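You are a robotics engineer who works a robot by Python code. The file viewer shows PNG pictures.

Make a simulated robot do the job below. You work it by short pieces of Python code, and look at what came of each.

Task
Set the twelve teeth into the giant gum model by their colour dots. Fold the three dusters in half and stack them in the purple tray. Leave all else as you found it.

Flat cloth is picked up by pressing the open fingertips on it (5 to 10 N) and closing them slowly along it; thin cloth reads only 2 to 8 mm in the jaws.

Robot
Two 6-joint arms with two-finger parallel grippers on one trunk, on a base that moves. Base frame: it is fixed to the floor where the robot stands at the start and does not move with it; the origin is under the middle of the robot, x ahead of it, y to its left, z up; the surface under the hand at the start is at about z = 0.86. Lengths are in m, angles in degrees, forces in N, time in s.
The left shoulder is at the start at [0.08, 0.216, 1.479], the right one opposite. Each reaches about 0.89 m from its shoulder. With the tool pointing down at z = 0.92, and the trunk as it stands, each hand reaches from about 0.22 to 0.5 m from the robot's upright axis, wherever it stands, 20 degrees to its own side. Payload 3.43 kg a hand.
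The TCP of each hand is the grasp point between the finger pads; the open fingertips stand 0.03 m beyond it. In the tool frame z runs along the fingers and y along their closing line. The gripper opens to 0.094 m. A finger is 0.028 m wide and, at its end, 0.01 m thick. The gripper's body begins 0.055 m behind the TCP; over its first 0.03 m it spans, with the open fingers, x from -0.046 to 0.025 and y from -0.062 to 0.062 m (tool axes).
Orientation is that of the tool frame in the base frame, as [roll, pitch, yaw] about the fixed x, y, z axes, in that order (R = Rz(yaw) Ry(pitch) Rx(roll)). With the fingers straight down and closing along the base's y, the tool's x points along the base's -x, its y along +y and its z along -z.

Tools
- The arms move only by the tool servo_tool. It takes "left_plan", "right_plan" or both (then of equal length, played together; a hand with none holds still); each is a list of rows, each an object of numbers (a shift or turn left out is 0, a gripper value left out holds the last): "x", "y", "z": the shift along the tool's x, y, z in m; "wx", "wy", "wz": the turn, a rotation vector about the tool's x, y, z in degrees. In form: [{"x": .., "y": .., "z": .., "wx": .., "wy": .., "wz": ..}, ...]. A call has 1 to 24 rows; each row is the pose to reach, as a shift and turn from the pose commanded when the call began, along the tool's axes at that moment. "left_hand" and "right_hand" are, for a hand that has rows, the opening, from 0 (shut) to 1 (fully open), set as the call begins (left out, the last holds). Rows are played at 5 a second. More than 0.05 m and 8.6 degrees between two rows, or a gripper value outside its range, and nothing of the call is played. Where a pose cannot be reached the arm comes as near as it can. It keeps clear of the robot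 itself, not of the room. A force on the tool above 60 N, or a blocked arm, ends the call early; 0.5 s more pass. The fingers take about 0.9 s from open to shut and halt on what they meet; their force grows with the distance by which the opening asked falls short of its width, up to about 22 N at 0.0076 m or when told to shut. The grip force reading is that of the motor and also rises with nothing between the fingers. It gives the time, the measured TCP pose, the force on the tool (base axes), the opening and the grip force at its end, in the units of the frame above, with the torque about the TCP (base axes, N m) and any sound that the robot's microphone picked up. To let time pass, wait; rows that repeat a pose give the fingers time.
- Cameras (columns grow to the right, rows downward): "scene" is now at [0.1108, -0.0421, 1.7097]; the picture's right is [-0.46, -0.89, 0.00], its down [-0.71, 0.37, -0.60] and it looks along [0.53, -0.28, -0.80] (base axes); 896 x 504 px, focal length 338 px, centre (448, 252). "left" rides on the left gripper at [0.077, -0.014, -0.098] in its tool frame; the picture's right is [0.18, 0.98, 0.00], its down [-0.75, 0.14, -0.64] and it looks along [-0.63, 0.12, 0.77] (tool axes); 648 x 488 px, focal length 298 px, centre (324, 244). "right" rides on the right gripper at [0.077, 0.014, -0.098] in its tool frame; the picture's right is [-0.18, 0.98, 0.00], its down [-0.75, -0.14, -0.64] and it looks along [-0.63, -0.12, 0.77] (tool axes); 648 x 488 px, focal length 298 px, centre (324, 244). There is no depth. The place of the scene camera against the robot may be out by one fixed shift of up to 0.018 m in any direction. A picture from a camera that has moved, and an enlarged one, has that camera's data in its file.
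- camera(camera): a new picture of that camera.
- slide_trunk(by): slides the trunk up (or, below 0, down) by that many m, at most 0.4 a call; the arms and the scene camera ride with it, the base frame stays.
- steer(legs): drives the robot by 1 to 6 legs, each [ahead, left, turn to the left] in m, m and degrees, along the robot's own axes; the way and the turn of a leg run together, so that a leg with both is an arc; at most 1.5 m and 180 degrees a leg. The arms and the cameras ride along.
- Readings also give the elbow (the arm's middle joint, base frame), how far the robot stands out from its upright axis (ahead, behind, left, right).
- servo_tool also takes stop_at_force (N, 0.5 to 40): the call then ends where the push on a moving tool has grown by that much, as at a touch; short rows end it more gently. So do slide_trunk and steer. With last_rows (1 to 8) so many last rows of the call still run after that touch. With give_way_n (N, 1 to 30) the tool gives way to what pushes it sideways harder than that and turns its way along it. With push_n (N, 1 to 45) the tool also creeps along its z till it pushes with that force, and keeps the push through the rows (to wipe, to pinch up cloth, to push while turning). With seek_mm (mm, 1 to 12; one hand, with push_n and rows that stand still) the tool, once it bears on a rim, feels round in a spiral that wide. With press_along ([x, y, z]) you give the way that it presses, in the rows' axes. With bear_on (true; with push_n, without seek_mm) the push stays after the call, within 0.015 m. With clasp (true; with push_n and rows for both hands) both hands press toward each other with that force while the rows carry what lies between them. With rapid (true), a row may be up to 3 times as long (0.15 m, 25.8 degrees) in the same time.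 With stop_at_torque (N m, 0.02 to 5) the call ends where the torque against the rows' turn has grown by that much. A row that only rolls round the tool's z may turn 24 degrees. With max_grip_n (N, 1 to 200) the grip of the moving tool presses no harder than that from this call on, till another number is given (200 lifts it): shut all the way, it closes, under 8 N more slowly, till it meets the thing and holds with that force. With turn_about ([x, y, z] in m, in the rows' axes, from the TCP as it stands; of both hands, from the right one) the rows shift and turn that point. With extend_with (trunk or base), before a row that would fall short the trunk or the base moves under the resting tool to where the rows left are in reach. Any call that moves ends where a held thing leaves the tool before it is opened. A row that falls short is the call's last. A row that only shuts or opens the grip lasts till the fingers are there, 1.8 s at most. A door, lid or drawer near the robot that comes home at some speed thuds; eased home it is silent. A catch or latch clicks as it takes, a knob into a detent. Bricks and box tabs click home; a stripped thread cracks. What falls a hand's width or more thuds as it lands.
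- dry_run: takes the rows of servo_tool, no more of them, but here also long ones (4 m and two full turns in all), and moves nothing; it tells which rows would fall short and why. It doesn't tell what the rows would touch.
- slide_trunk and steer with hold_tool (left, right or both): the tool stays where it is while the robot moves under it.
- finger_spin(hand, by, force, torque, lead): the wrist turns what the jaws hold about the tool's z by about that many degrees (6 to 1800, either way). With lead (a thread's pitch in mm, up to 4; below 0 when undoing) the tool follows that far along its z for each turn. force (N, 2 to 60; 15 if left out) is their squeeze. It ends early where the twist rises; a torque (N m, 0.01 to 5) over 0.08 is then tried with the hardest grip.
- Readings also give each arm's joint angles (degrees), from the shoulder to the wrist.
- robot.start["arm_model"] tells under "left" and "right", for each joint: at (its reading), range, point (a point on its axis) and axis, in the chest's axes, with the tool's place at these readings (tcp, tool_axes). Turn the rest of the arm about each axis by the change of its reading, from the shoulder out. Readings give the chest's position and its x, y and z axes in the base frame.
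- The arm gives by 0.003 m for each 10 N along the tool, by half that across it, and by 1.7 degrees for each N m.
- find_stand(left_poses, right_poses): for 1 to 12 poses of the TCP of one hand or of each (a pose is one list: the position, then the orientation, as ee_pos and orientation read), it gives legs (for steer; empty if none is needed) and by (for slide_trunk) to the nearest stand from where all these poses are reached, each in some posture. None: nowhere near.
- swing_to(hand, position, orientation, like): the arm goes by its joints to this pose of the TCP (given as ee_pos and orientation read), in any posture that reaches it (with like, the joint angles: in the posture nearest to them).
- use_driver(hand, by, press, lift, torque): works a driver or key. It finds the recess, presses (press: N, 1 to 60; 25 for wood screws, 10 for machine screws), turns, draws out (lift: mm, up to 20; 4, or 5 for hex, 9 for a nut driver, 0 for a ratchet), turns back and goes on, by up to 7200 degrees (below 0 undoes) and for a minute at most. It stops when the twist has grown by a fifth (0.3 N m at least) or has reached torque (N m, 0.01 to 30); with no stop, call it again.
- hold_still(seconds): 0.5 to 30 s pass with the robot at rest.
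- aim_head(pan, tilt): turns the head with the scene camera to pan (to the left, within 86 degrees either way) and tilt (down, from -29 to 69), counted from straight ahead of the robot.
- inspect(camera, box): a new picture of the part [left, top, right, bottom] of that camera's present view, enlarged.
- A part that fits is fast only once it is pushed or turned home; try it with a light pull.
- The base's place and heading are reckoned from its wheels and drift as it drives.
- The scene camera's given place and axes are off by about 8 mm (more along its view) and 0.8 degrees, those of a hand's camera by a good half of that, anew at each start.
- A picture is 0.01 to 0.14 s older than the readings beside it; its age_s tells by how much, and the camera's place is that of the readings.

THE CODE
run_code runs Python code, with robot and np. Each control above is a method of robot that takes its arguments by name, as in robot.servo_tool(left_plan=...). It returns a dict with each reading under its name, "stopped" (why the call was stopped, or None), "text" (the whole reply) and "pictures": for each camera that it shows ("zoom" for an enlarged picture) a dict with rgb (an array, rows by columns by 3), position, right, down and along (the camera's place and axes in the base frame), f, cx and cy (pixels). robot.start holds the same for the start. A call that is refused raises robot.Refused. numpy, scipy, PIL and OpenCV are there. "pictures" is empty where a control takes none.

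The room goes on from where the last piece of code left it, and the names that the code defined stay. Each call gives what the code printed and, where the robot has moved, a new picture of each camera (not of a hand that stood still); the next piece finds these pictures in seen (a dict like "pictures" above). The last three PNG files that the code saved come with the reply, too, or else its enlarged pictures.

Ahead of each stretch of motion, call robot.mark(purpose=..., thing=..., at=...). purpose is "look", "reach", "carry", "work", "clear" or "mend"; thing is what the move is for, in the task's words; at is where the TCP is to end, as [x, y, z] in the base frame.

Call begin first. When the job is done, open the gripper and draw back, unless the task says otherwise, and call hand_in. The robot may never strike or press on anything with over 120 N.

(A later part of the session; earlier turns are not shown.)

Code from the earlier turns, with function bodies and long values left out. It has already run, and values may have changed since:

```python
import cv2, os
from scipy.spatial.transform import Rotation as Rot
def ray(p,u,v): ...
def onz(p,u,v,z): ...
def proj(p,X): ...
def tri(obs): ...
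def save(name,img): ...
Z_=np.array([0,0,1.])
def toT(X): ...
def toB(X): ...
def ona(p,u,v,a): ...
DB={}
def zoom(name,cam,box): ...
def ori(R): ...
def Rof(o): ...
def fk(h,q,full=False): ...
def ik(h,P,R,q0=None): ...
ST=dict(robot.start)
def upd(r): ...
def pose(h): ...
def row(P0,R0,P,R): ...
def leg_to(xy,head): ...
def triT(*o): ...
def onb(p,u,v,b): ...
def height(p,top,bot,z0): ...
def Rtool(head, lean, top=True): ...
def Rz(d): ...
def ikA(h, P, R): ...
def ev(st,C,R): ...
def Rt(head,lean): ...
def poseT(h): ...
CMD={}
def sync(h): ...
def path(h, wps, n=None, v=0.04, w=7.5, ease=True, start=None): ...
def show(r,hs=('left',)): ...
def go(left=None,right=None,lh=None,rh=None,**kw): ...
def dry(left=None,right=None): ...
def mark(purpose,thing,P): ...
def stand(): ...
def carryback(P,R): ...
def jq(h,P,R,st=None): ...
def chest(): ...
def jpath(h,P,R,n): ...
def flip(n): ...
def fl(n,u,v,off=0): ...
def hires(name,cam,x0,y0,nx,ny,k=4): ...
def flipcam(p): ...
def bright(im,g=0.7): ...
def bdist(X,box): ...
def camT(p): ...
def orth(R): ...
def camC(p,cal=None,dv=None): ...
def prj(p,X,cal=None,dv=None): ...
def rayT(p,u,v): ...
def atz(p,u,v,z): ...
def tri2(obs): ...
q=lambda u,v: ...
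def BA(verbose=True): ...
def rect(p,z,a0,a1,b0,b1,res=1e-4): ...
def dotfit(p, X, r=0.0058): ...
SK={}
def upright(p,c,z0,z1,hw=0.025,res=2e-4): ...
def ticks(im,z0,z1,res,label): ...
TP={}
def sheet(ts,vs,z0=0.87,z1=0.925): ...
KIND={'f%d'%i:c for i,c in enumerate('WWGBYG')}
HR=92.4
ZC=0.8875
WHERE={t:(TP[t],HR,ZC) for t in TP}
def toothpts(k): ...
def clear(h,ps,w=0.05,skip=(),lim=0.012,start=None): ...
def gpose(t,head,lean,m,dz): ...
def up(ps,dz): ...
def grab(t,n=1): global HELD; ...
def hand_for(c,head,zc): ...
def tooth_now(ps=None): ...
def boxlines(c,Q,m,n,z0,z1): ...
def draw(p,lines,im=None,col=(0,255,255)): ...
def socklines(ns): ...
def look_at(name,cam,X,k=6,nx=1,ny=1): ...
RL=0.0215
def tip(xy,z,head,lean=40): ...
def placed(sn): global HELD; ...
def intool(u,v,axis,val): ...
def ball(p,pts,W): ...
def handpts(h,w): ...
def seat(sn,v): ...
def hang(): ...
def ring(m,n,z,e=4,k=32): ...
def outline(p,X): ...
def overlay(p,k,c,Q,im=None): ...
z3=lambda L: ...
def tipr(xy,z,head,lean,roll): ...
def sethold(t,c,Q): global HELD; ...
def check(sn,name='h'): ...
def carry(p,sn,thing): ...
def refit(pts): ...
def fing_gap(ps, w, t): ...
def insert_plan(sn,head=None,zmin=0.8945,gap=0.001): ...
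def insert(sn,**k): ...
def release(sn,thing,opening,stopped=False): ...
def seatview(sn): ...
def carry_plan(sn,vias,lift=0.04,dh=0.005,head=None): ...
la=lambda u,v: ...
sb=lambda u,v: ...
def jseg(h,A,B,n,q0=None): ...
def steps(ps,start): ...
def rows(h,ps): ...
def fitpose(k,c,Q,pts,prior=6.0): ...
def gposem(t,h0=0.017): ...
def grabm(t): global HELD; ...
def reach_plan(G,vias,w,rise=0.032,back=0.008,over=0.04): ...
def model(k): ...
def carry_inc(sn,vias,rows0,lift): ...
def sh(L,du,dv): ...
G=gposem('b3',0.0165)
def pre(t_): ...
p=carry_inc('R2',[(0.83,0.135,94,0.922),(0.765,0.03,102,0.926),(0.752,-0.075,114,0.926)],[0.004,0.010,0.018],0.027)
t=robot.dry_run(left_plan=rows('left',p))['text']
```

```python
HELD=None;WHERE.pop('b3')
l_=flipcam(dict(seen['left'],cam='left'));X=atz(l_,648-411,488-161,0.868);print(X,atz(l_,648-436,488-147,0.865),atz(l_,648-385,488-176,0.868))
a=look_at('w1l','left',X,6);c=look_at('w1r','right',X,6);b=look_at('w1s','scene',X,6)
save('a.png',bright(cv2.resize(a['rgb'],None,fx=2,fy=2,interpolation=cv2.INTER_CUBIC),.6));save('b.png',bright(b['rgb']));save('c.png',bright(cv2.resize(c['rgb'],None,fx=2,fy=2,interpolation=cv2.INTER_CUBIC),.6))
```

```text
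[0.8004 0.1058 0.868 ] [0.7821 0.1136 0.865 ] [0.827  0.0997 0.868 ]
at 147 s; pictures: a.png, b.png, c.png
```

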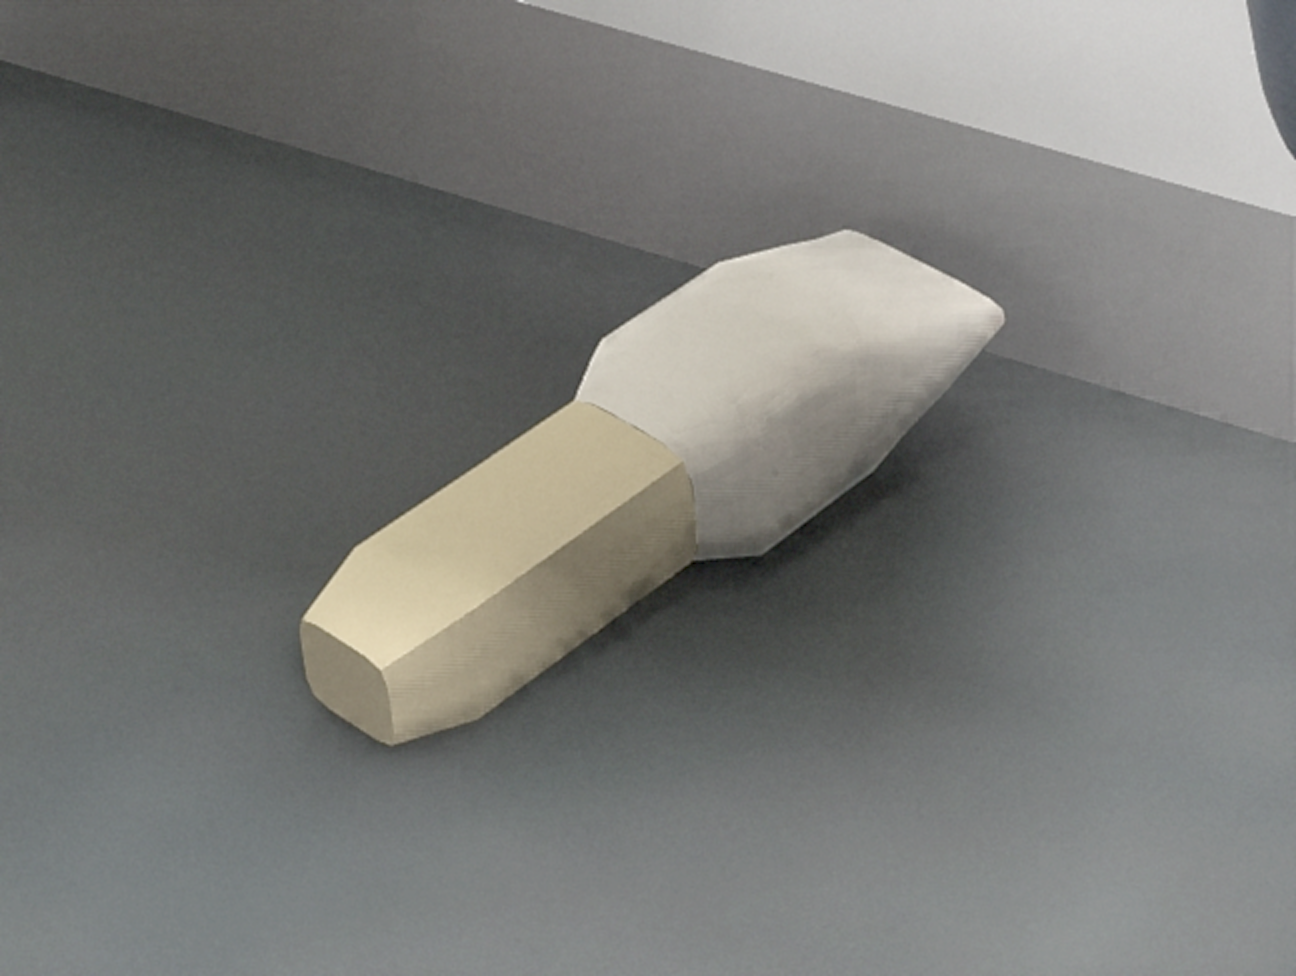

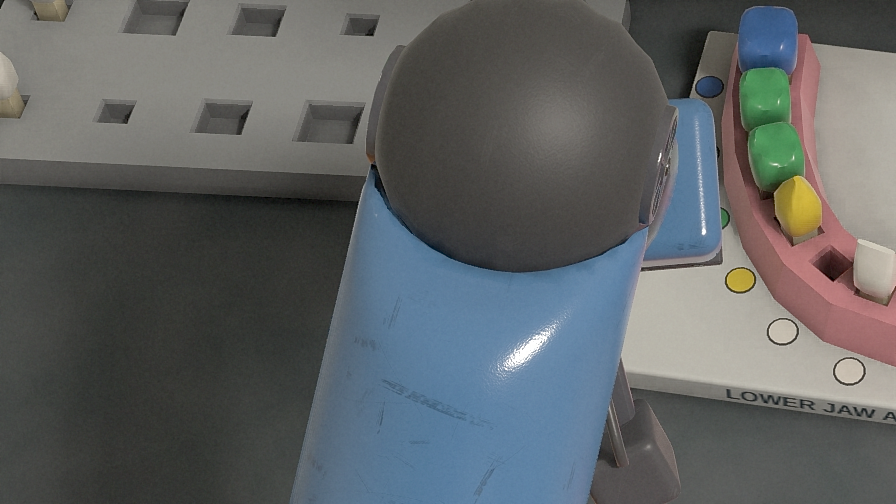

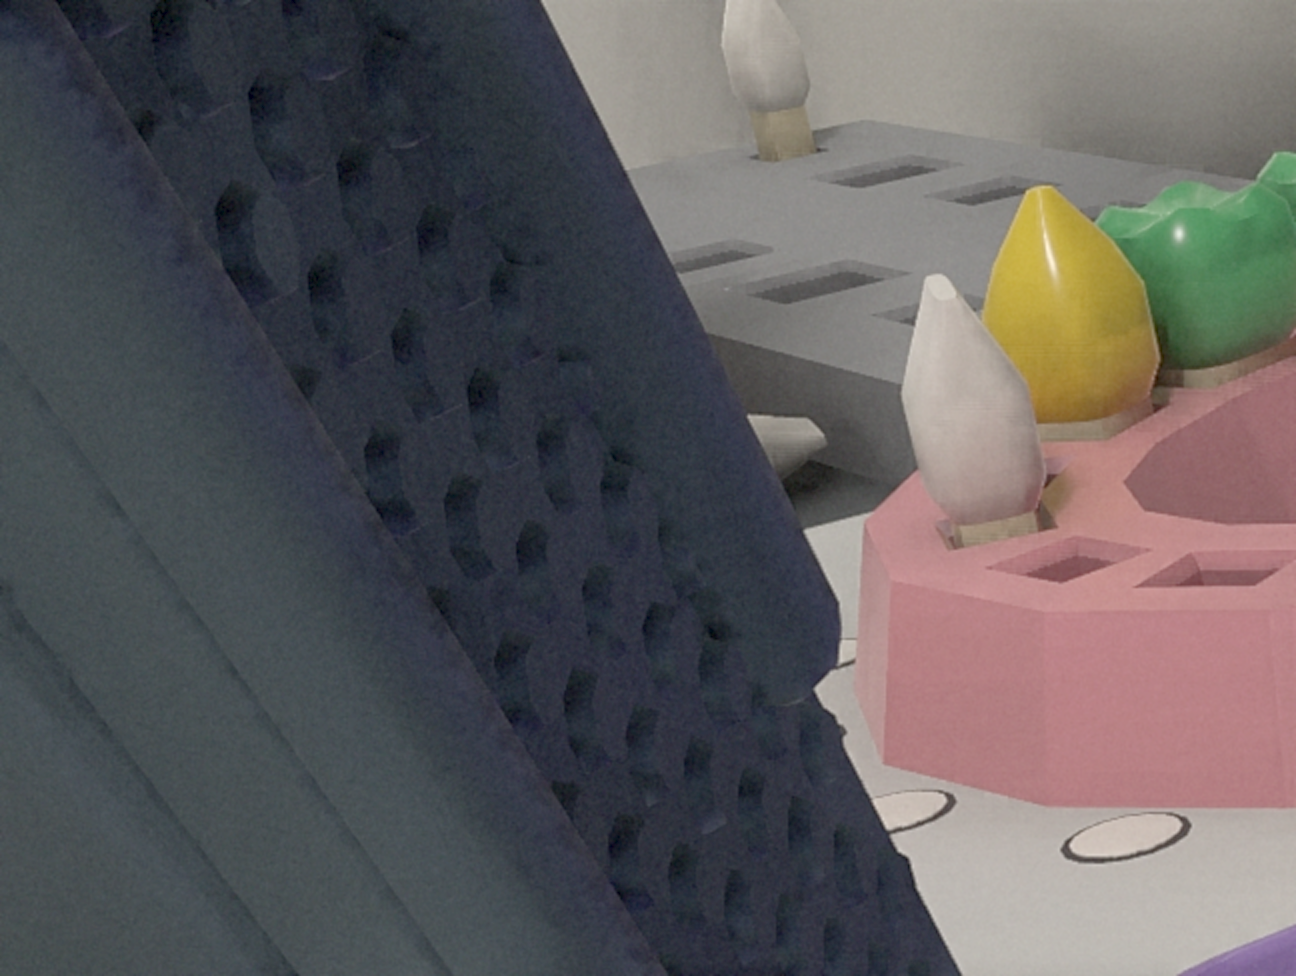

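```python
pts=[('w1l','c',[la(*x) for x in[(602,340),(660,301),(720,262),(785,245),(846,230),(925,268),(1003,315),(940,392),(872,473),(820,512),(764,553)]]),('w1l','r',[la(*x) for x in[(560,412),(460,479),(356,548),(301,622),(312,693),(392,745),(478,718),(580,643),(680,571)]]),('w1r','c',[la(*x) for x in[(826,440),(808,417),(790,472),(770,414)]])]
ax=np.array([np.cos(np.radians(-17)),np.sin(np.radians(-17)),.1]);ax/=np.linalg.norm(ax);hz=np.cross(Z_,ax);hz/=np.linalg.norm(hz)
cW,QW=fitpose('W',np.array([0.80,0.107,0.867]),np.stack([hz,np.cross(ax,hz),ax],1),pts,prior=1.0)
print(cW,QW.T,'lowest',min((M@QW.T+cW)[:,2].min() for M in model('W')),'blade',cW+QW[:,2]*.0267,(model('W')[0]@QW.T+cW)[:,0].max())
print('rack face',atz(DB['w1l'],*la(640,246),0.861),atz(DB['w1l'],*la(1200,413),0.861),atz(DB['w1l'],*la(900,108),0.879))
save('a.png',np.hstack([overlay(DB['w1l'],'W',cW,QW),overlay(DB['w1r'],'W',cW,QW)]))
# trial of the cornered grip with all neighbours in place
W0=dict(WHERE)
for sn,hd in(('L2',SK['L2']['h']),('R1',SK['R1']['h']-180),('R2',SK['R2']['h']-180)):
    for o in('L2','R1','R2'):WHERE['x'+o]=(SK[o]['c'],SK[o]['h'],0.8953);KIND['x'+o]='W'
    for lean,m in((45,.0099),(42,.0095),(42,.008)):
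        res=[]
        for zb in(0.901,0.903,0.905,0.907):
            d=np.array([np.cos(np.radians(hd)),np.sin(np.radians(hd))]);T_=tip(SK[sn]['c']+d*m,zb-0.005+0.014*np.sin(np.radians(lean)),hd,lean)
            res.append(min(fing_gap(T_,0.0125,t) for t,(c,_,_) in WHERE.items() if t!='x'+sn and np.linalg.norm(c-SK[sn]['c'])<0.05))
        print(sn,lean,m,res,jq('left',*up(T_,0.018))[0])
WHERE.clear();WHERE.update(W0)
```

```text
rms mm 0.16629329707719018
[0.8    0.1075 0.8672] [[ 0.2056  0.9786 -0.0113]
 [-0.104   0.0333  0.994 ]
 [ 0.9731 -0.2032  0.1086]] lowest 0.8610439120803108 blade [0.826  0.1021 0.8701] 0.8276138179359293
rack face [0.8308 0.129  0.861 ] [0.8326 0.0835 0.861 ] [0.8311 0.1074 0.879 ]
L2 45 0.0099 [-2.4, -1.6, -0.7, 0.5] [ -19.   17.  100.   47. -105.  -66.]
L2 42 0.0095 [-2.7, -2.0, -1.2, -0.1] [ -18.   18.  101.   44. -106.  -65.]
L2 42 0.008 [-2.3, -1.6, -0.5, 0.7] [ -18.   18.  101.   44. -106.  -65.]
R1 45 0.0099 [-2.0, -1.1, -0.3, 0.5] [  13.   15.  103.  -45. -102.   62.]
R1 42 0.0095 [-2.0, -1.2, -0.4, 0.5] [  12.   16.  103.  -42. -103.   61.]
R1 42 0.008 [-2.1, -1.4, -0.6, 0.2] [  13.   16.  103.  -42. -103.   61.]
R2 45 0.0099 [-2.6, -1.8, -0.9, 0.3] [  7.   9. 112. -32. -88.  41.]
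R2 42 0.0095 [-3.0, -2.3, -1.3, -0.2] [  6.  10. 112. -30. -90.  39.]
R2 42 0.008 [-2.5, -1.8, -0.7, 0.5] [  6.  10. 112. -30. -91.  40.]
at 147 s; pictures: a.png
```

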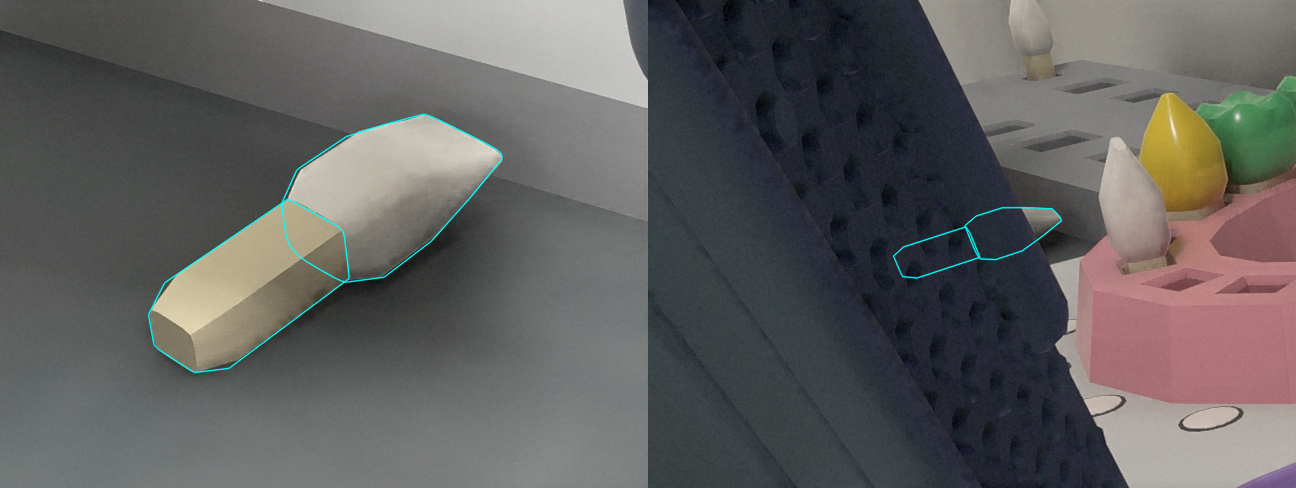

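```python
hW=np.degrees(np.arctan2(QW[1,2],QW[0,2]));RW=Rtool(hW,2,True)
tpW=cW+QW[:,2]*0.0095;tpW[2]=0.8622;GW=(tpW-0.03*RW[:,2],RW);print(hW,jq('left',*GW))
R3_=Rtool(hW,9,True);w3=(tpW+[-0.004,0,0.036]-0.03*R3_[:,2],R3_);print(jq('left',*w3))
pm=jseg('left',CMD['left'],w3,20)
P0=CMD['left'][0];n=len(pm);ww=np.linspace(0,1,n+1)[1:]
p=[(P0+(w3[0]-P0)*t_+[0,0,0.012*np.sin(np.pi*t_)],R_) for t_,(_,R_) in zip(ww,pm)]
print(steps(p,CMD['left']));clear('left',p,0.027,lim=0.03)
t=robot.dry_run(left_plan=rows('left',p))['text'];print(t)
```

```text
-11.793589731997983 (array([  19.,   22.,   92.,   -1., -113., -164.]), array([0.4979, 0.0851, 0.9987]), array([0.8013, 0.1072, 1.0971]))
(array([  20.,   20.,  103.,   -3., -114., -164.]), array([0.4827, 0.0868, 0.9911]), array([0.7693, 0.1131, 1.1303]))
q [   4.    5.    0.  126.  -12. -103.   18.] [  20.   20.    0.  103.    3. -114.  164.]
(np.float64(0.005952796527712847), np.float64(7.948342906618048))
clear {'finger/rack': np.float64(19.9)} J4min 103.0 J6min -114.0
every row is in reach
at 147 s; pictures: scene
```

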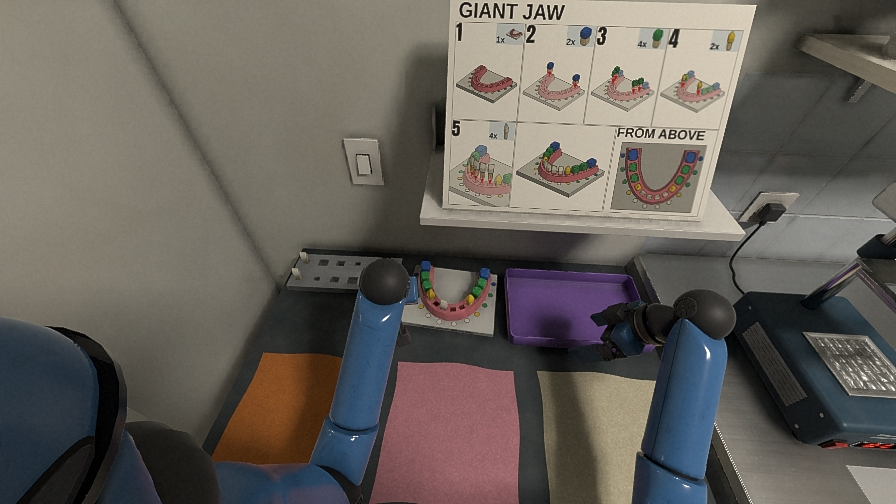

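```python
mark('mend','fallen white incisor',GW[0]);r=go(p,lh=0.29)
a=look_at('w2l','left',cW+[0.004,0,0],4)
im=overlay(a,'W',cW,QW);im=draw(a,[(np.array([0.8304,0.14,0.879]),np.array([0.8325,0.075,0.879]))],im,(255,255,0))
save('a.png',np.hstack([bright(a['rgb']),im]))
```

```text
t 151.1 stopped None
left T [0.8008 0.1072 0.9278] err [ 0.1  0.7 -0. ] [ 0.1  -0.02  0.31] F [-0.6  0.4  0.9] w 0.0269 gf 0.1 q [20.2, 19.5, 0.0, 103.1, 2.7, -113.9, 164.6]
["left joints allow a turn about the tool's z of: [330.0, 0.0]"]
at 151 s; pictures: scene, left, a.png
```

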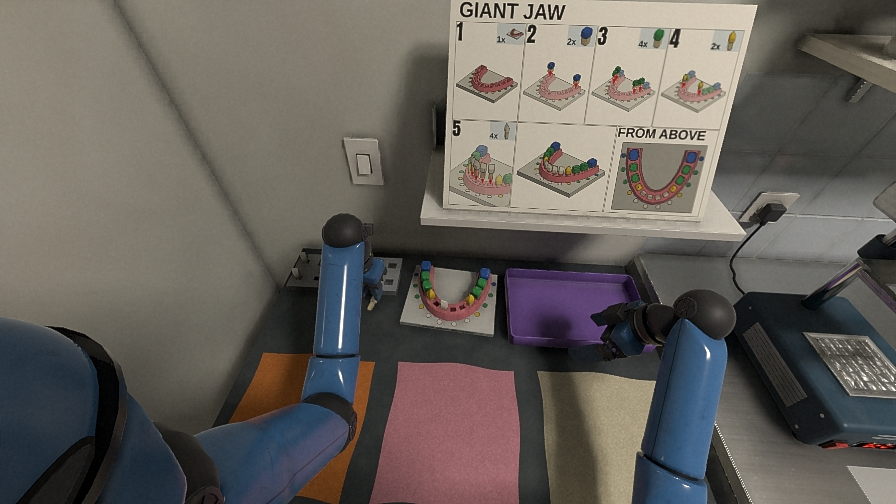

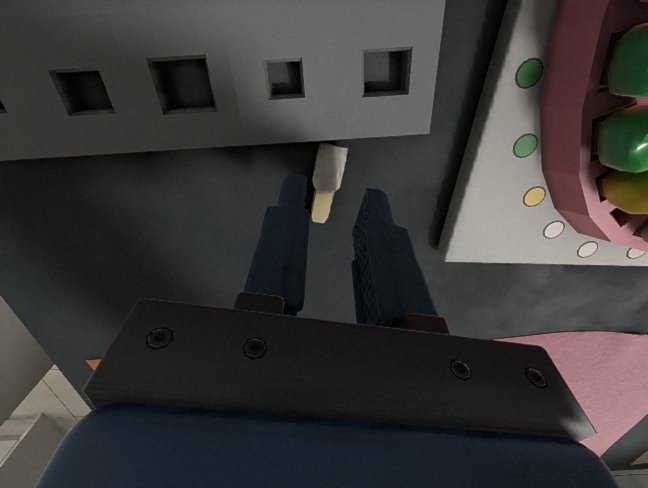

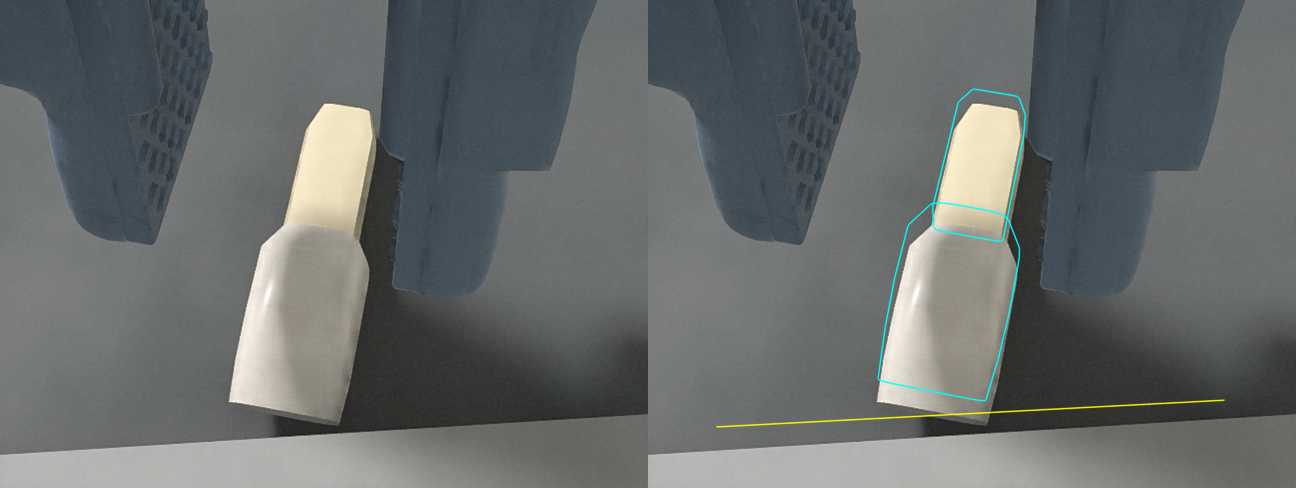

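```python
X0=cW+0.009*QW[:,2];uv=prj(a,X0);dl=atz(a,uv[0]-0.5,uv[1]+19,X0[2])-X0;print(dl)
cW2=cW+dl;GW2=(GW[0]+dl-[0.001,0,0],GW[1])
p=path('left',[(GW2[0]+[-0.001,0,0.014],Rtool(hW,4,True))],n=3,ease=False);r=go(p)
r=go([up(GW2,0.009),up(GW2,0.005),up(GW2,0.002),GW2],stop_at_force=6)
if r['stopped']:sync('left')
else:go([CMD['left']],lh=0.0)
a=look_at('w3l','left',cW2+[0.004,0,0],4);save('a.png',np.hstack([bright(a['rgb']),overlay(a,'W',cW2,QW)]))
b=look_at('w3s','scene',cW2,6);save('b.png',overlay(b,'W',cW,QW))
```

```text
[ 0.0028 -0.0001  0.    ]
t 152.2 stopped None
left T [0.8091 0.1058 0.9059] err [ 0.   0.1 -0.3] [-0.08  0.12 -0.11] F [-1.1  1.4  1.2] w 0.0269 gf 0.1 q [19.4, 22.0, 0.0, 95.3, 1.3, -113.6, 164.2]
["left joints allow a turn about the tool's z of: [330.0, 0.0]"]
t 153.3 stopped None
left T [0.8107 0.1064 0.8922] err [0.6 0.7 0. ] [-0.08  0.12 -0.11] F [-0.8  0.4  2.2] w 0.0269 gf 0.0 q [19.2, 22.6, 0.0, 91.9, 0.7, -112.6, 164.1]
["left joints allow a turn about the tool's z of: [330.0, 0.0]"]
t 154.8 stopped None
left T [0.8105 0.1061 0.8922] err [0.4 0.4 0. ] [-0.06  0.22 -0.11] F [-1.2  0.3  2.2] w 0.0153 gf 6.1 q [19.1, 22.6, 0.0, 91.8, 0.7, -112.7, 164.1]
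["left joints allow a turn about the tool's z of: [330.0, 0.0]"]
at 155 s; pictures: scene, left, a.png, b.png
```

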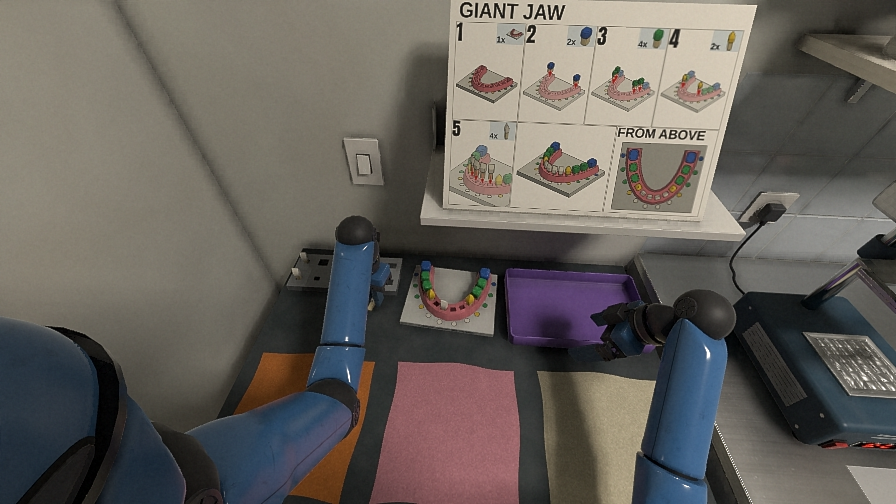

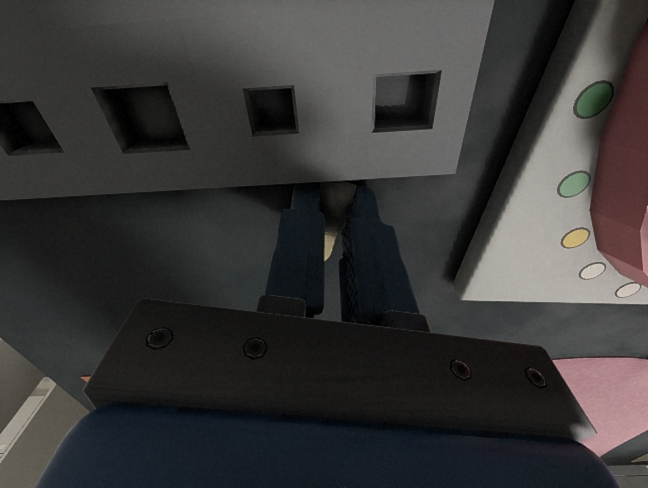

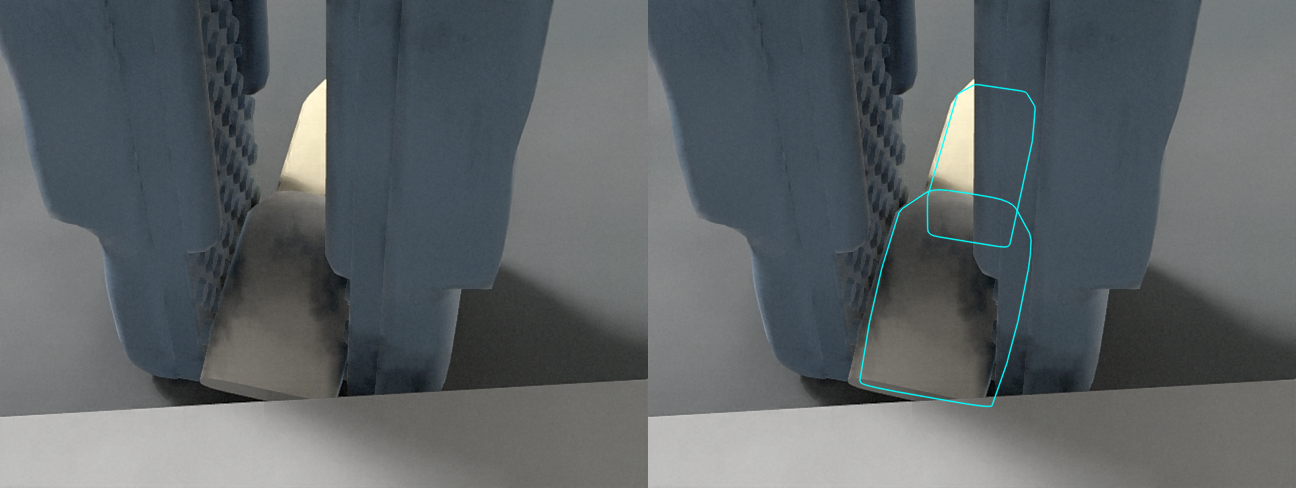

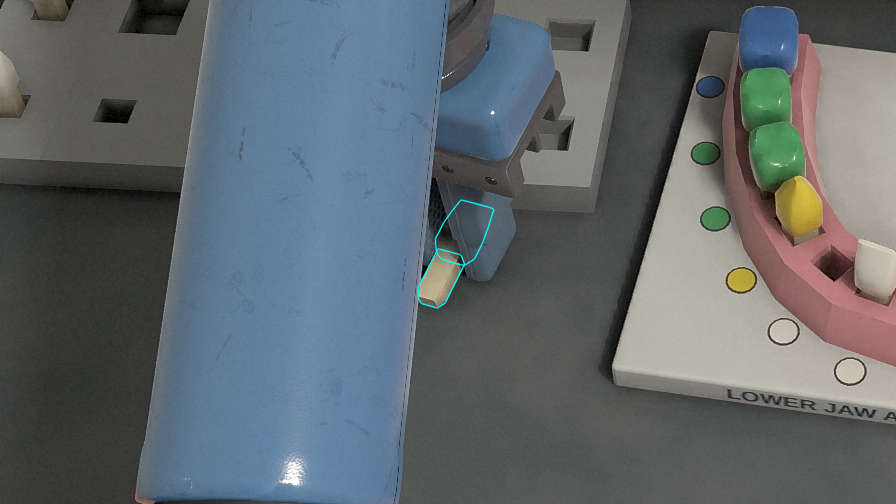

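```python
P,R=poseT('left');u=R.T@QW[:,2];u[1]=0;u/=np.linalg.norm(u);pp=R.T@(cW2-P);pp[1]=0
x=np.array([0,-1.,0]);HELD=dict(t='b3',p=pp,R=np.stack([x,np.cross(u,x),u],1))
if hand_for(TP['f1'],HR,0.9)[1][0,2]<0:x=-x;HELD['R']=np.stack([x,np.cross(u,x),u],1)
def hand_tilt(c,z,tilt):
    # tooth tilted with its top toward the robot, root tip over c
    Q=Rz(HR-90)@Rot.from_euler('y',-tilt,degrees=True).as_matrix()@Rz(90);Rr=Q@HELD['R'].T
    return np.array([c[0],c[1],z-RL])+Q[:,2]*RL-Rr@HELD['p'],Rr
F1=TP['f1']+[0,0.0005]
H=hand_tilt(F1,0.9055,6);E=hand_tilt(F1,0.8905,6);print(pp,H[1][:,2],jq('left',*H),jq('left',*E))
tp0=CMD['left'][0]+0.03*CMD['left'][1][:,2]
def byTip(t_,R_):return np.array(t_)-0.03*R_[:,2],R_
r0=[byTip(tp0+[-0.0005,0,0.003],Rtool(hW,2.5,True)),byTip(tp0+[-0.002,0,0.009],Rtool(hW,4.5,True)),byTip(tp0+[-0.004,0.001,0.018],Rtool(hW,8,True))]
wp=[byTip([0.805,0.13,0.91],Rtool(-12,25,True)),byTip([0.82,0.21,0.928],Rtool(-6,58,True)),up(H,0.006)]
p=r0+path('left',wp,start=r0[-1],w=6.5,v=0.03)+[H];print(len(p),steps(p,CMD['left']));clear('left',p[3:],0.016,lim=0.03,start=r0[-1]);clear('left',[E],0.016,lim=0.03,start=H)
print([jq('left',*x)[0][5] for x in p]);dry(p)
```

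```text
[-0.0085  0.      0.0247] [0.9988 0.0419 0.0273] (array([ 47.,  -1.,  89., -97., -30., -83.]), array([0.3538, 0.0897, 0.9573]), array([0.6221, 0.2563, 0.9077])) (array([  47.,   -1.,   85., -102.,  -30.,  -77.]), array([0.3562, 0.0911, 0.9575]), array([0.6221, 0.2563, 0.8927]))
19 (np.float64(0.014564356635962453), np.float64(6.078390699578954))
clear {'finger/table': np.float64(17.5), 'finger/rack': np.float64(3.4), 'finger/f0': np.float64(19.2), 'body/table': np.float64(1.9), 'wrist/table': np.float64(5.7), 'forearm/table': np.float64(3.7), 'held/table': np.float64(14.2), 'held/rack': np.float64(3.5)} J4min 89.0 J6min -111.0
clear {'finger/table': np.float64(20.9), 'finger/rack': np.float64(4.1), 'finger/f0': np.float64(19.2), 'body/table': np.float64(-13.1), 'wrist/table': np.float64(-9.3), 'forearm/table': np.float64(-11.3), 'held/table': np.float64(6.5), 'held/rack': np.float64(-9.5)} J4min 85.0 J6min -30.0
[np.float64(-164.0), np.float64(-164.0), np.float64(-164.0), np.float64(-164.0), np.float64(-162.0), np.float64(-161.0), np.float64(-159.0), np.float64(-158.0), np.float64(-155.0), np.float64(-152.0), np.float64(-149.0), np.float64(-144.0), np.float64(-139.0), np.float64(-133.0), np.float64(-124.0), np.float64(-111.0), np.float64(-94.0), np.float64(-85.0), np.float64(-83.0)]
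every row is in reach
at 155 s; pictures: scene
```

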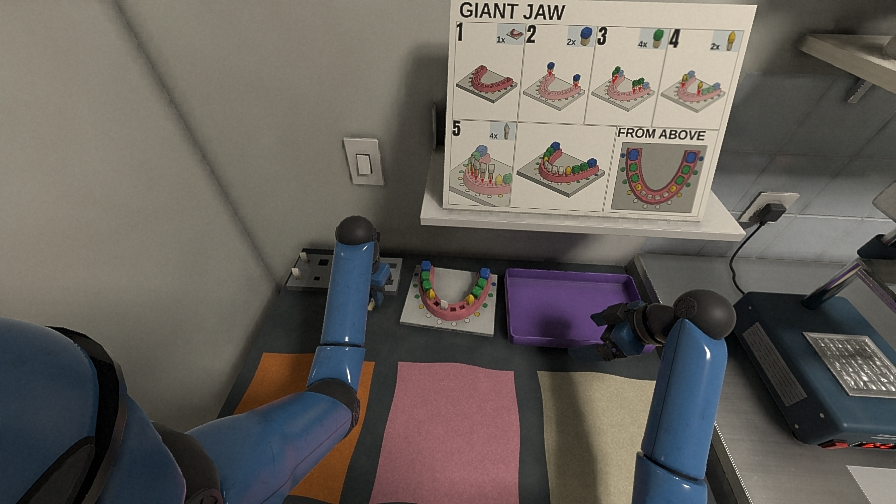

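```python
H=hand_tilt(F1,0.906,-12);E=hand_tilt(F1,0.8915,-9);print(H[1][:,2],E[1][:,2],jq('left',*H),jq('left',*E))
wp=[byTip([0.803,0.13,0.912],Rtool(-12,25,True)),byTip([0.822,0.21,0.931],Rtool(-6,54,True)),up(H,0.007)]
p=r0+path('left',wp,start=r0[-1],w=6.5,v=0.03)+[H];print(len(p),steps(p,CMD['left']));clear('left',p[3:],0.016,lim=0.03,start=r0[-1]);clear('left',[E],0.016,lim=0.04,start=H)
dry(p)
```

```text
[ 0.9583  0.0402 -0.2829] [ 0.9718  0.0407 -0.2324] (array([  45.,    1.,   99.,  -46.,  -38., -132.]), array([0.3655, 0.0957, 0.9586]), array([0.6408, 0.2571, 0.9787])) (array([  46.,    0.,   95.,  -56.,  -34., -122.]), array([0.3614, 0.0935, 0.9581]), array([0.6361, 0.2569, 0.9529]))
16 (np.float64(0.020029898537678264), np.float64(6.170693704096912))
clear {'finger/table': np.float64(17.6), 'finger/rack': np.float64(3.6), 'finger/f0': np.float64(14.9), 'held/table': np.float64(14.3), 'held/rack': np.float64(3.6)} J4min 99.0 J6min -111.0
clear {'finger/table': np.float64(22.7), 'finger/rack': np.float64(4.7), 'finger/f0': np.float64(14.4), 'body/table': np.float64(11.3), 'wrist/table': np.float64(38.8), 'forearm/table': np.float64(38.1), 'held/table': np.float64(7.3), 'held/rack': np.float64(-10.0), 'held/f0': np.float64(30.1)} J4min 95.0 J6min -37.0
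every row is in reach
at 155 s; pictures: scene
```

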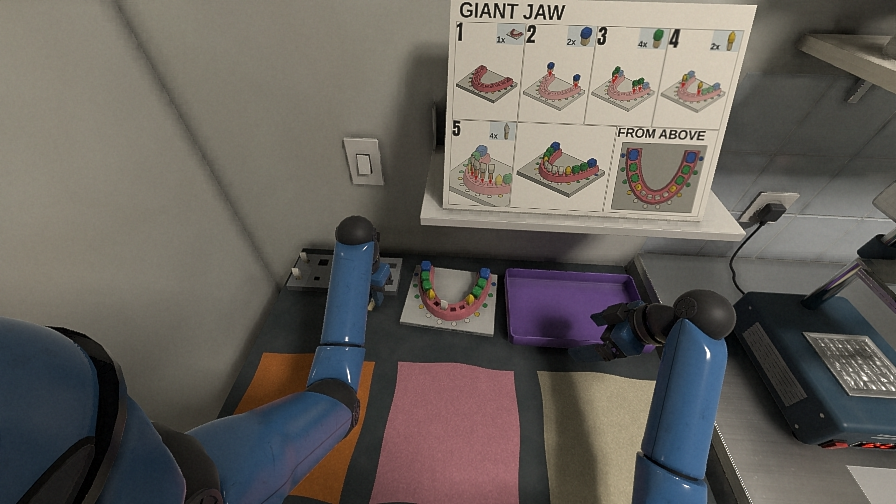

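```python
H=hand_tilt(F1,0.906,-8);wp[-1]=up(H,0.007)
p=r0+path('left',wp,start=r0[-1],w=6.0,v=0.028)+[H];clear('left',p[3:],0.016,lim=0.02,start=r0[-1])
mark('mend','fallen white incisor',hand_tilt(F1,0.8915,-7)[0]);r=go(p)
if r['stopped']:sync('left')
else:
    c,Q=tooth_now();hole=boxlines(np.r_[TP['f1'],0.879],Rz(HR),0.0155,0.0132,0,0)[:4];ims=[]
    for nm,cam,k in(('hl','left',4),('hs','scene',6),('hr','right',6)):
        v=look_at(nm,cam,c-[0,0,0.018],k);save({'hl':'a','hs':'b','hr':'c'}[nm]+'.png',np.hstack([bright(v['rgb']),draw(v,hole,overlay(v,'W',c,Q),(255,255,0))]))
```

```text
clear {'finger/table': np.float64(17.5), 'finger/rack': np.float64(3.5), 'finger/f0': np.float64(15.8), 'held/table': np.float64(14.2), 'held/rack': np.float64(3.9)} J4min 97.0 J6min -111.0
t 158.6 stopped None
left T [0.8352 0.2659 0.9193] err [ 0.4  0.7 -0.2] [ 0.08  0.17 -0.01] F [ 0.2 -0.7 -1.1] w 0.0153 gf 6.5 q [45.9, 0.4, 0.0, 97.4, 54.6, -35.0, 124.0]
["left joints allow a turn about the tool's z of: [290.0, -50.0]"]
at 159 s; pictures: scene, left, a.png, b.png, c.png
```

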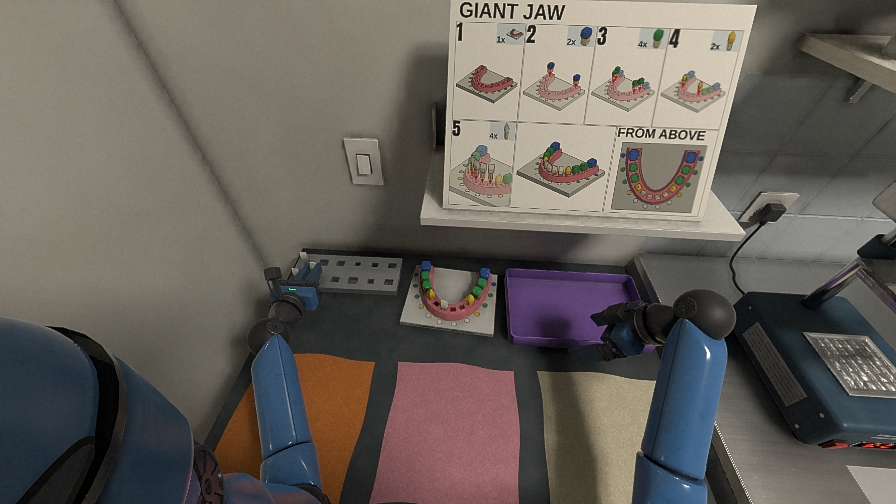

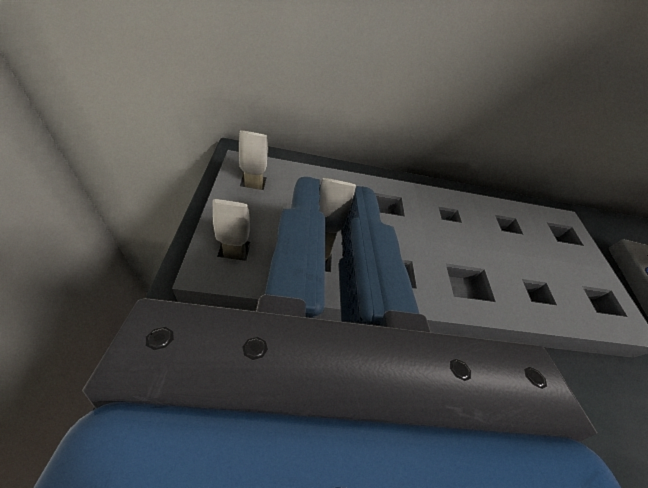

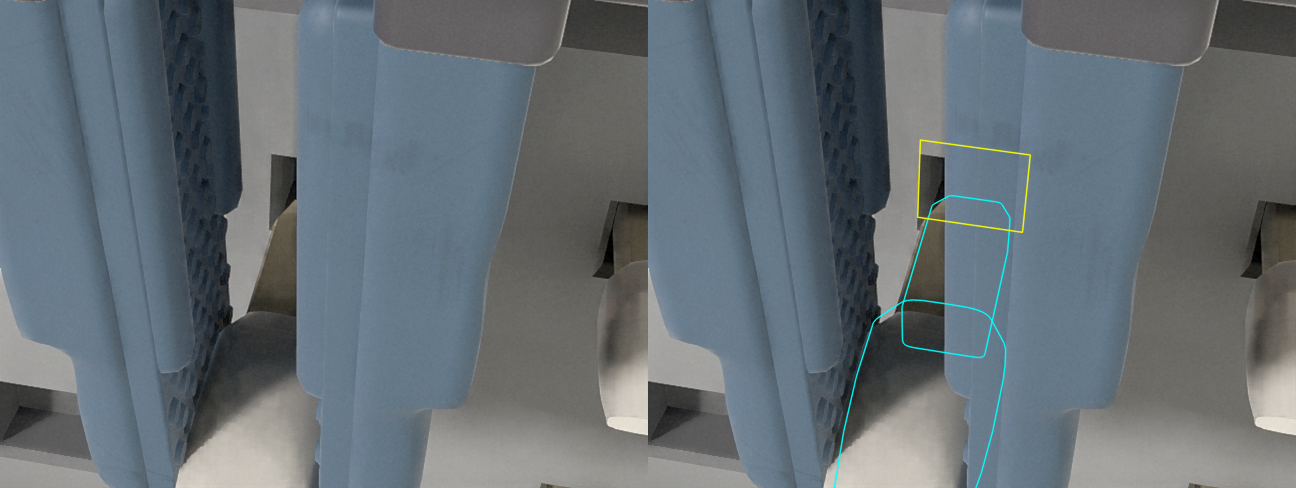

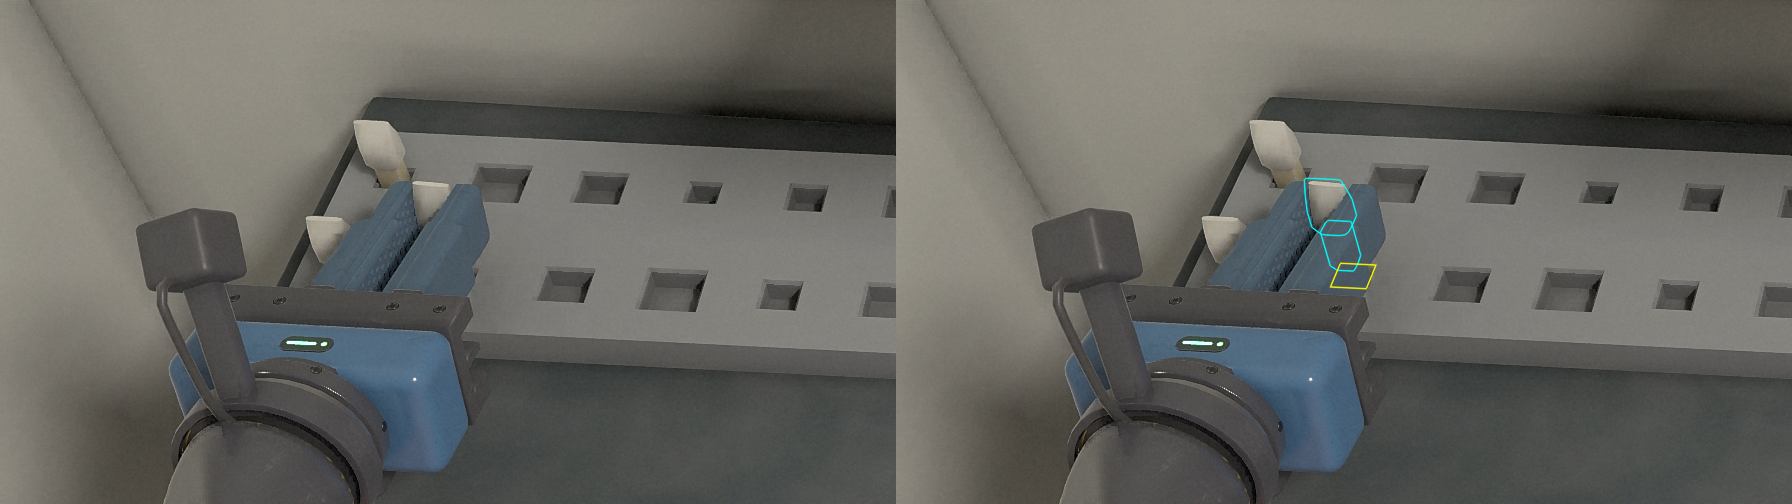

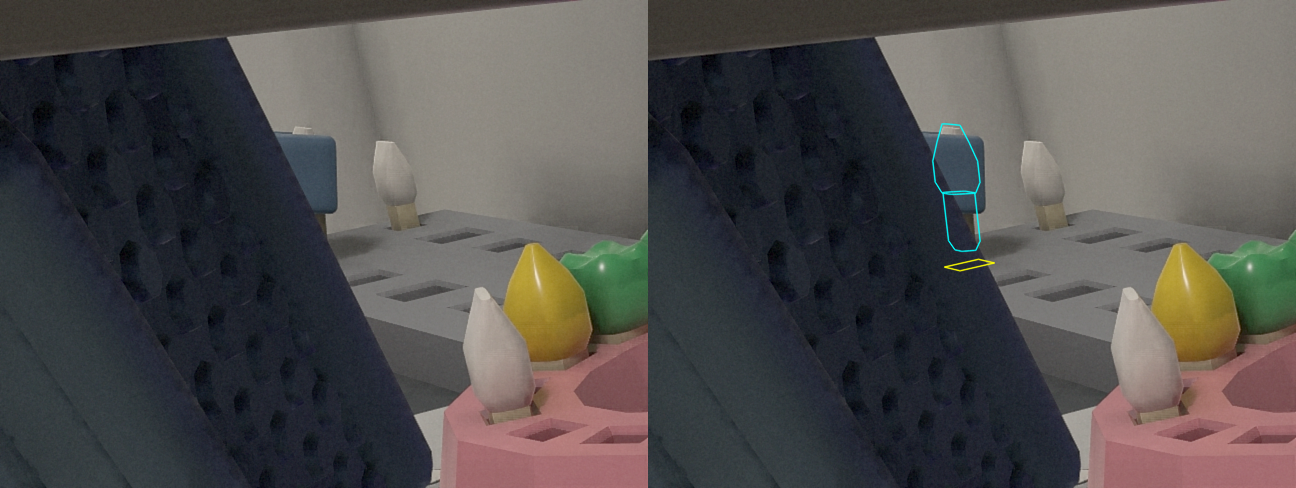

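```python
E=hand_tilt(F1+[0.0005,0.0003],0.892,-7)
r=go(path('left',[E],n=5,ease=False),stop_at_force=6)
if r['stopped']:sync('left')
else:
    go([CMD['left']],lh=0.27);HELD=None;TP['x']=TP['f1'];KIND['x']='W';WHERE['x']=(TP['f1'],HR,ZC)
X=np.r_[TP['f1'],ZC];ims=[]
a=look_at('hl','left',X,4);b=look_at('hr','right',X+[0,0,.01],6);save('a.png',np.hstack([bright(a['rgb']),overlay(a,'W',X,Rz(HR))]));save('b.png',overlay(b,'W',X,Rz(HR)))
```

```text
t 160.0 stopped None
left T [0.8343 0.2656 0.905 ] err [-0.3  0.1 -0.1] [ 0.05  0.27 -0.01] F [-2.2 -1.4 -0.3] w 0.015 gf 6.5 q [46.0, 0.1, 0.0, 94.6, 60.0, -32.9, 118.1]
["left joints allow a turn about the tool's z of: [290.0, -50.0]"]
t 160.8 stopped None
left T [0.8347 0.2656 0.9053] err [0.  0.1 0.2] [ 0.05  0.27 -0.01] F [ 0.1 -1.2 -1.5] w 0.0252 gf 0.2 q [46.0, 0.2, 0.0, 94.6, 59.9, -32.9, 118.2]
["left joints allow a turn about the tool's z of: [290.0, -50.0]"]
at 161 s; pictures: scene, left, a.png, b.png
```

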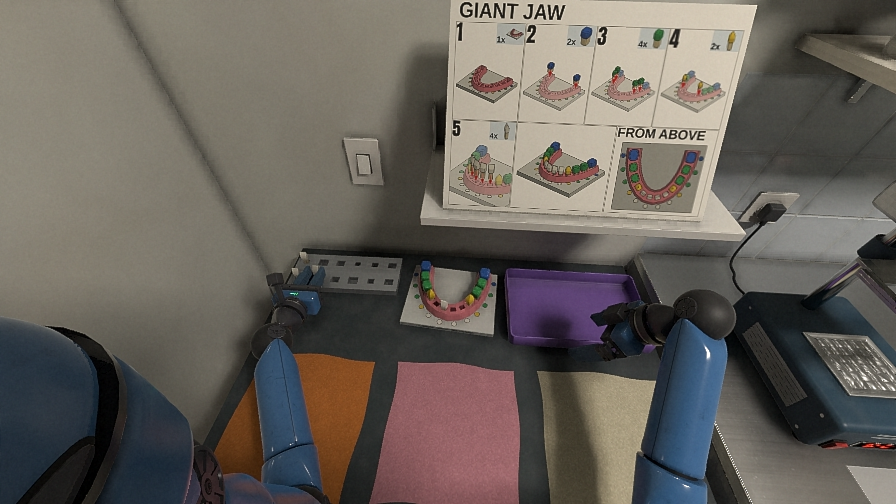

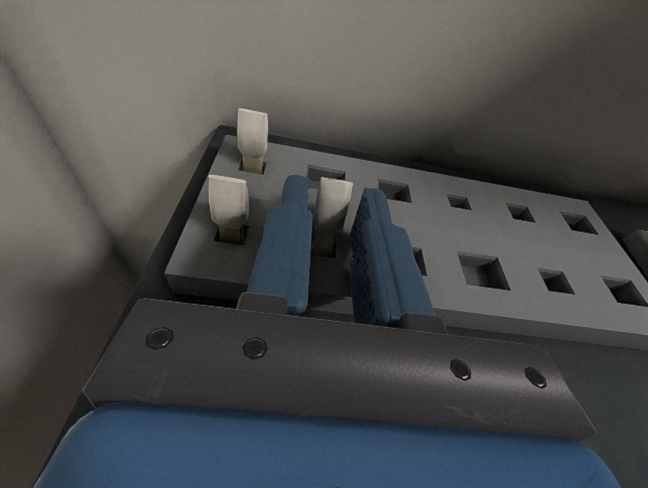

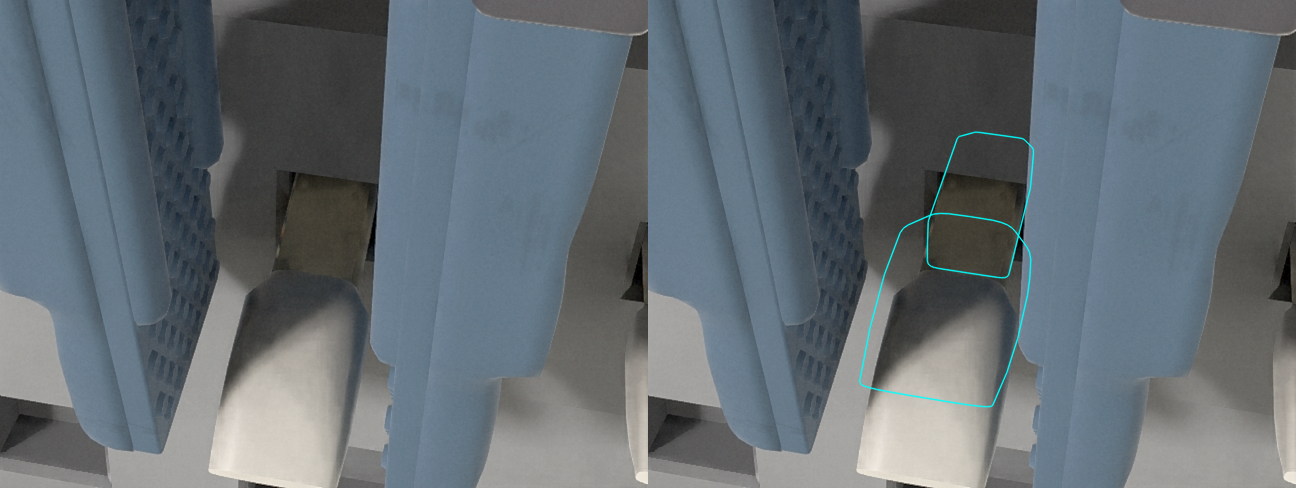

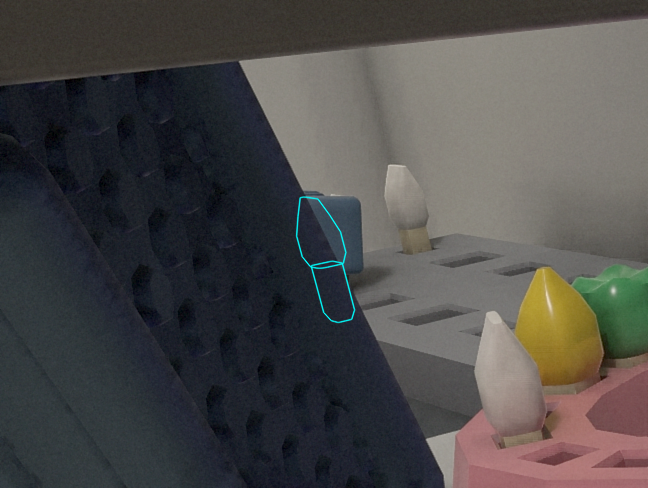

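```python
LN=45
def gposen(t,corner=-0.003,yaw=0):
    return gpose(t,HR+yaw,LN,0.0090,corner+0.014*np.sin(np.radians(LN))+0.0004)
P,R=CMD['left'];r0=[(P-R[:,2]*0.004+[0,0,0.008],R),(P-R[:,2]*0.014+[0,0,0.026],R),(P-R[:,2]*0.02+[0,0,0.042],R)]
G=gposen('x');w3=up(G,0.04)
print(np.degrees(Rot.from_matrix(R.T@G[1]).magnitude()))
pm=jseg('left',r0[-1],w3,20);n=len(pm);t0=r0[-1][0]+0.03*r0[-1][1][:,2];t1=w3[0]+0.03*w3[1][:,2]
p=r0+[byTip(t0+(t1-t0)*t_+np.array([-0.015,0,0.004])*np.sin(np.pi*t_),R_) for t_,(_,R_) in zip(np.linspace(0,1,n+1)[1:],pm)]
print(steps(p,CMD['left']));clear('left',p,0.026,lim=0.025);dry(p)
```

```text
140.9354467378094
q [ 47.  -2.   0. 105.  52. -39. 128.] [  19.   32.    0.   77.  -46. -102.   75.]
(np.float64(0.02225705150608656), np.float64(8.276445367711393))
clear {'finger/rack': np.float64(7.7), 'finger/f0': np.float64(10.4), 'finger/x': np.float64(4.2), 'body/table': np.float64(11.1)} J4min 77.0 J6min -102.0
every row is in reach
at 161 s; pictures: scene
```

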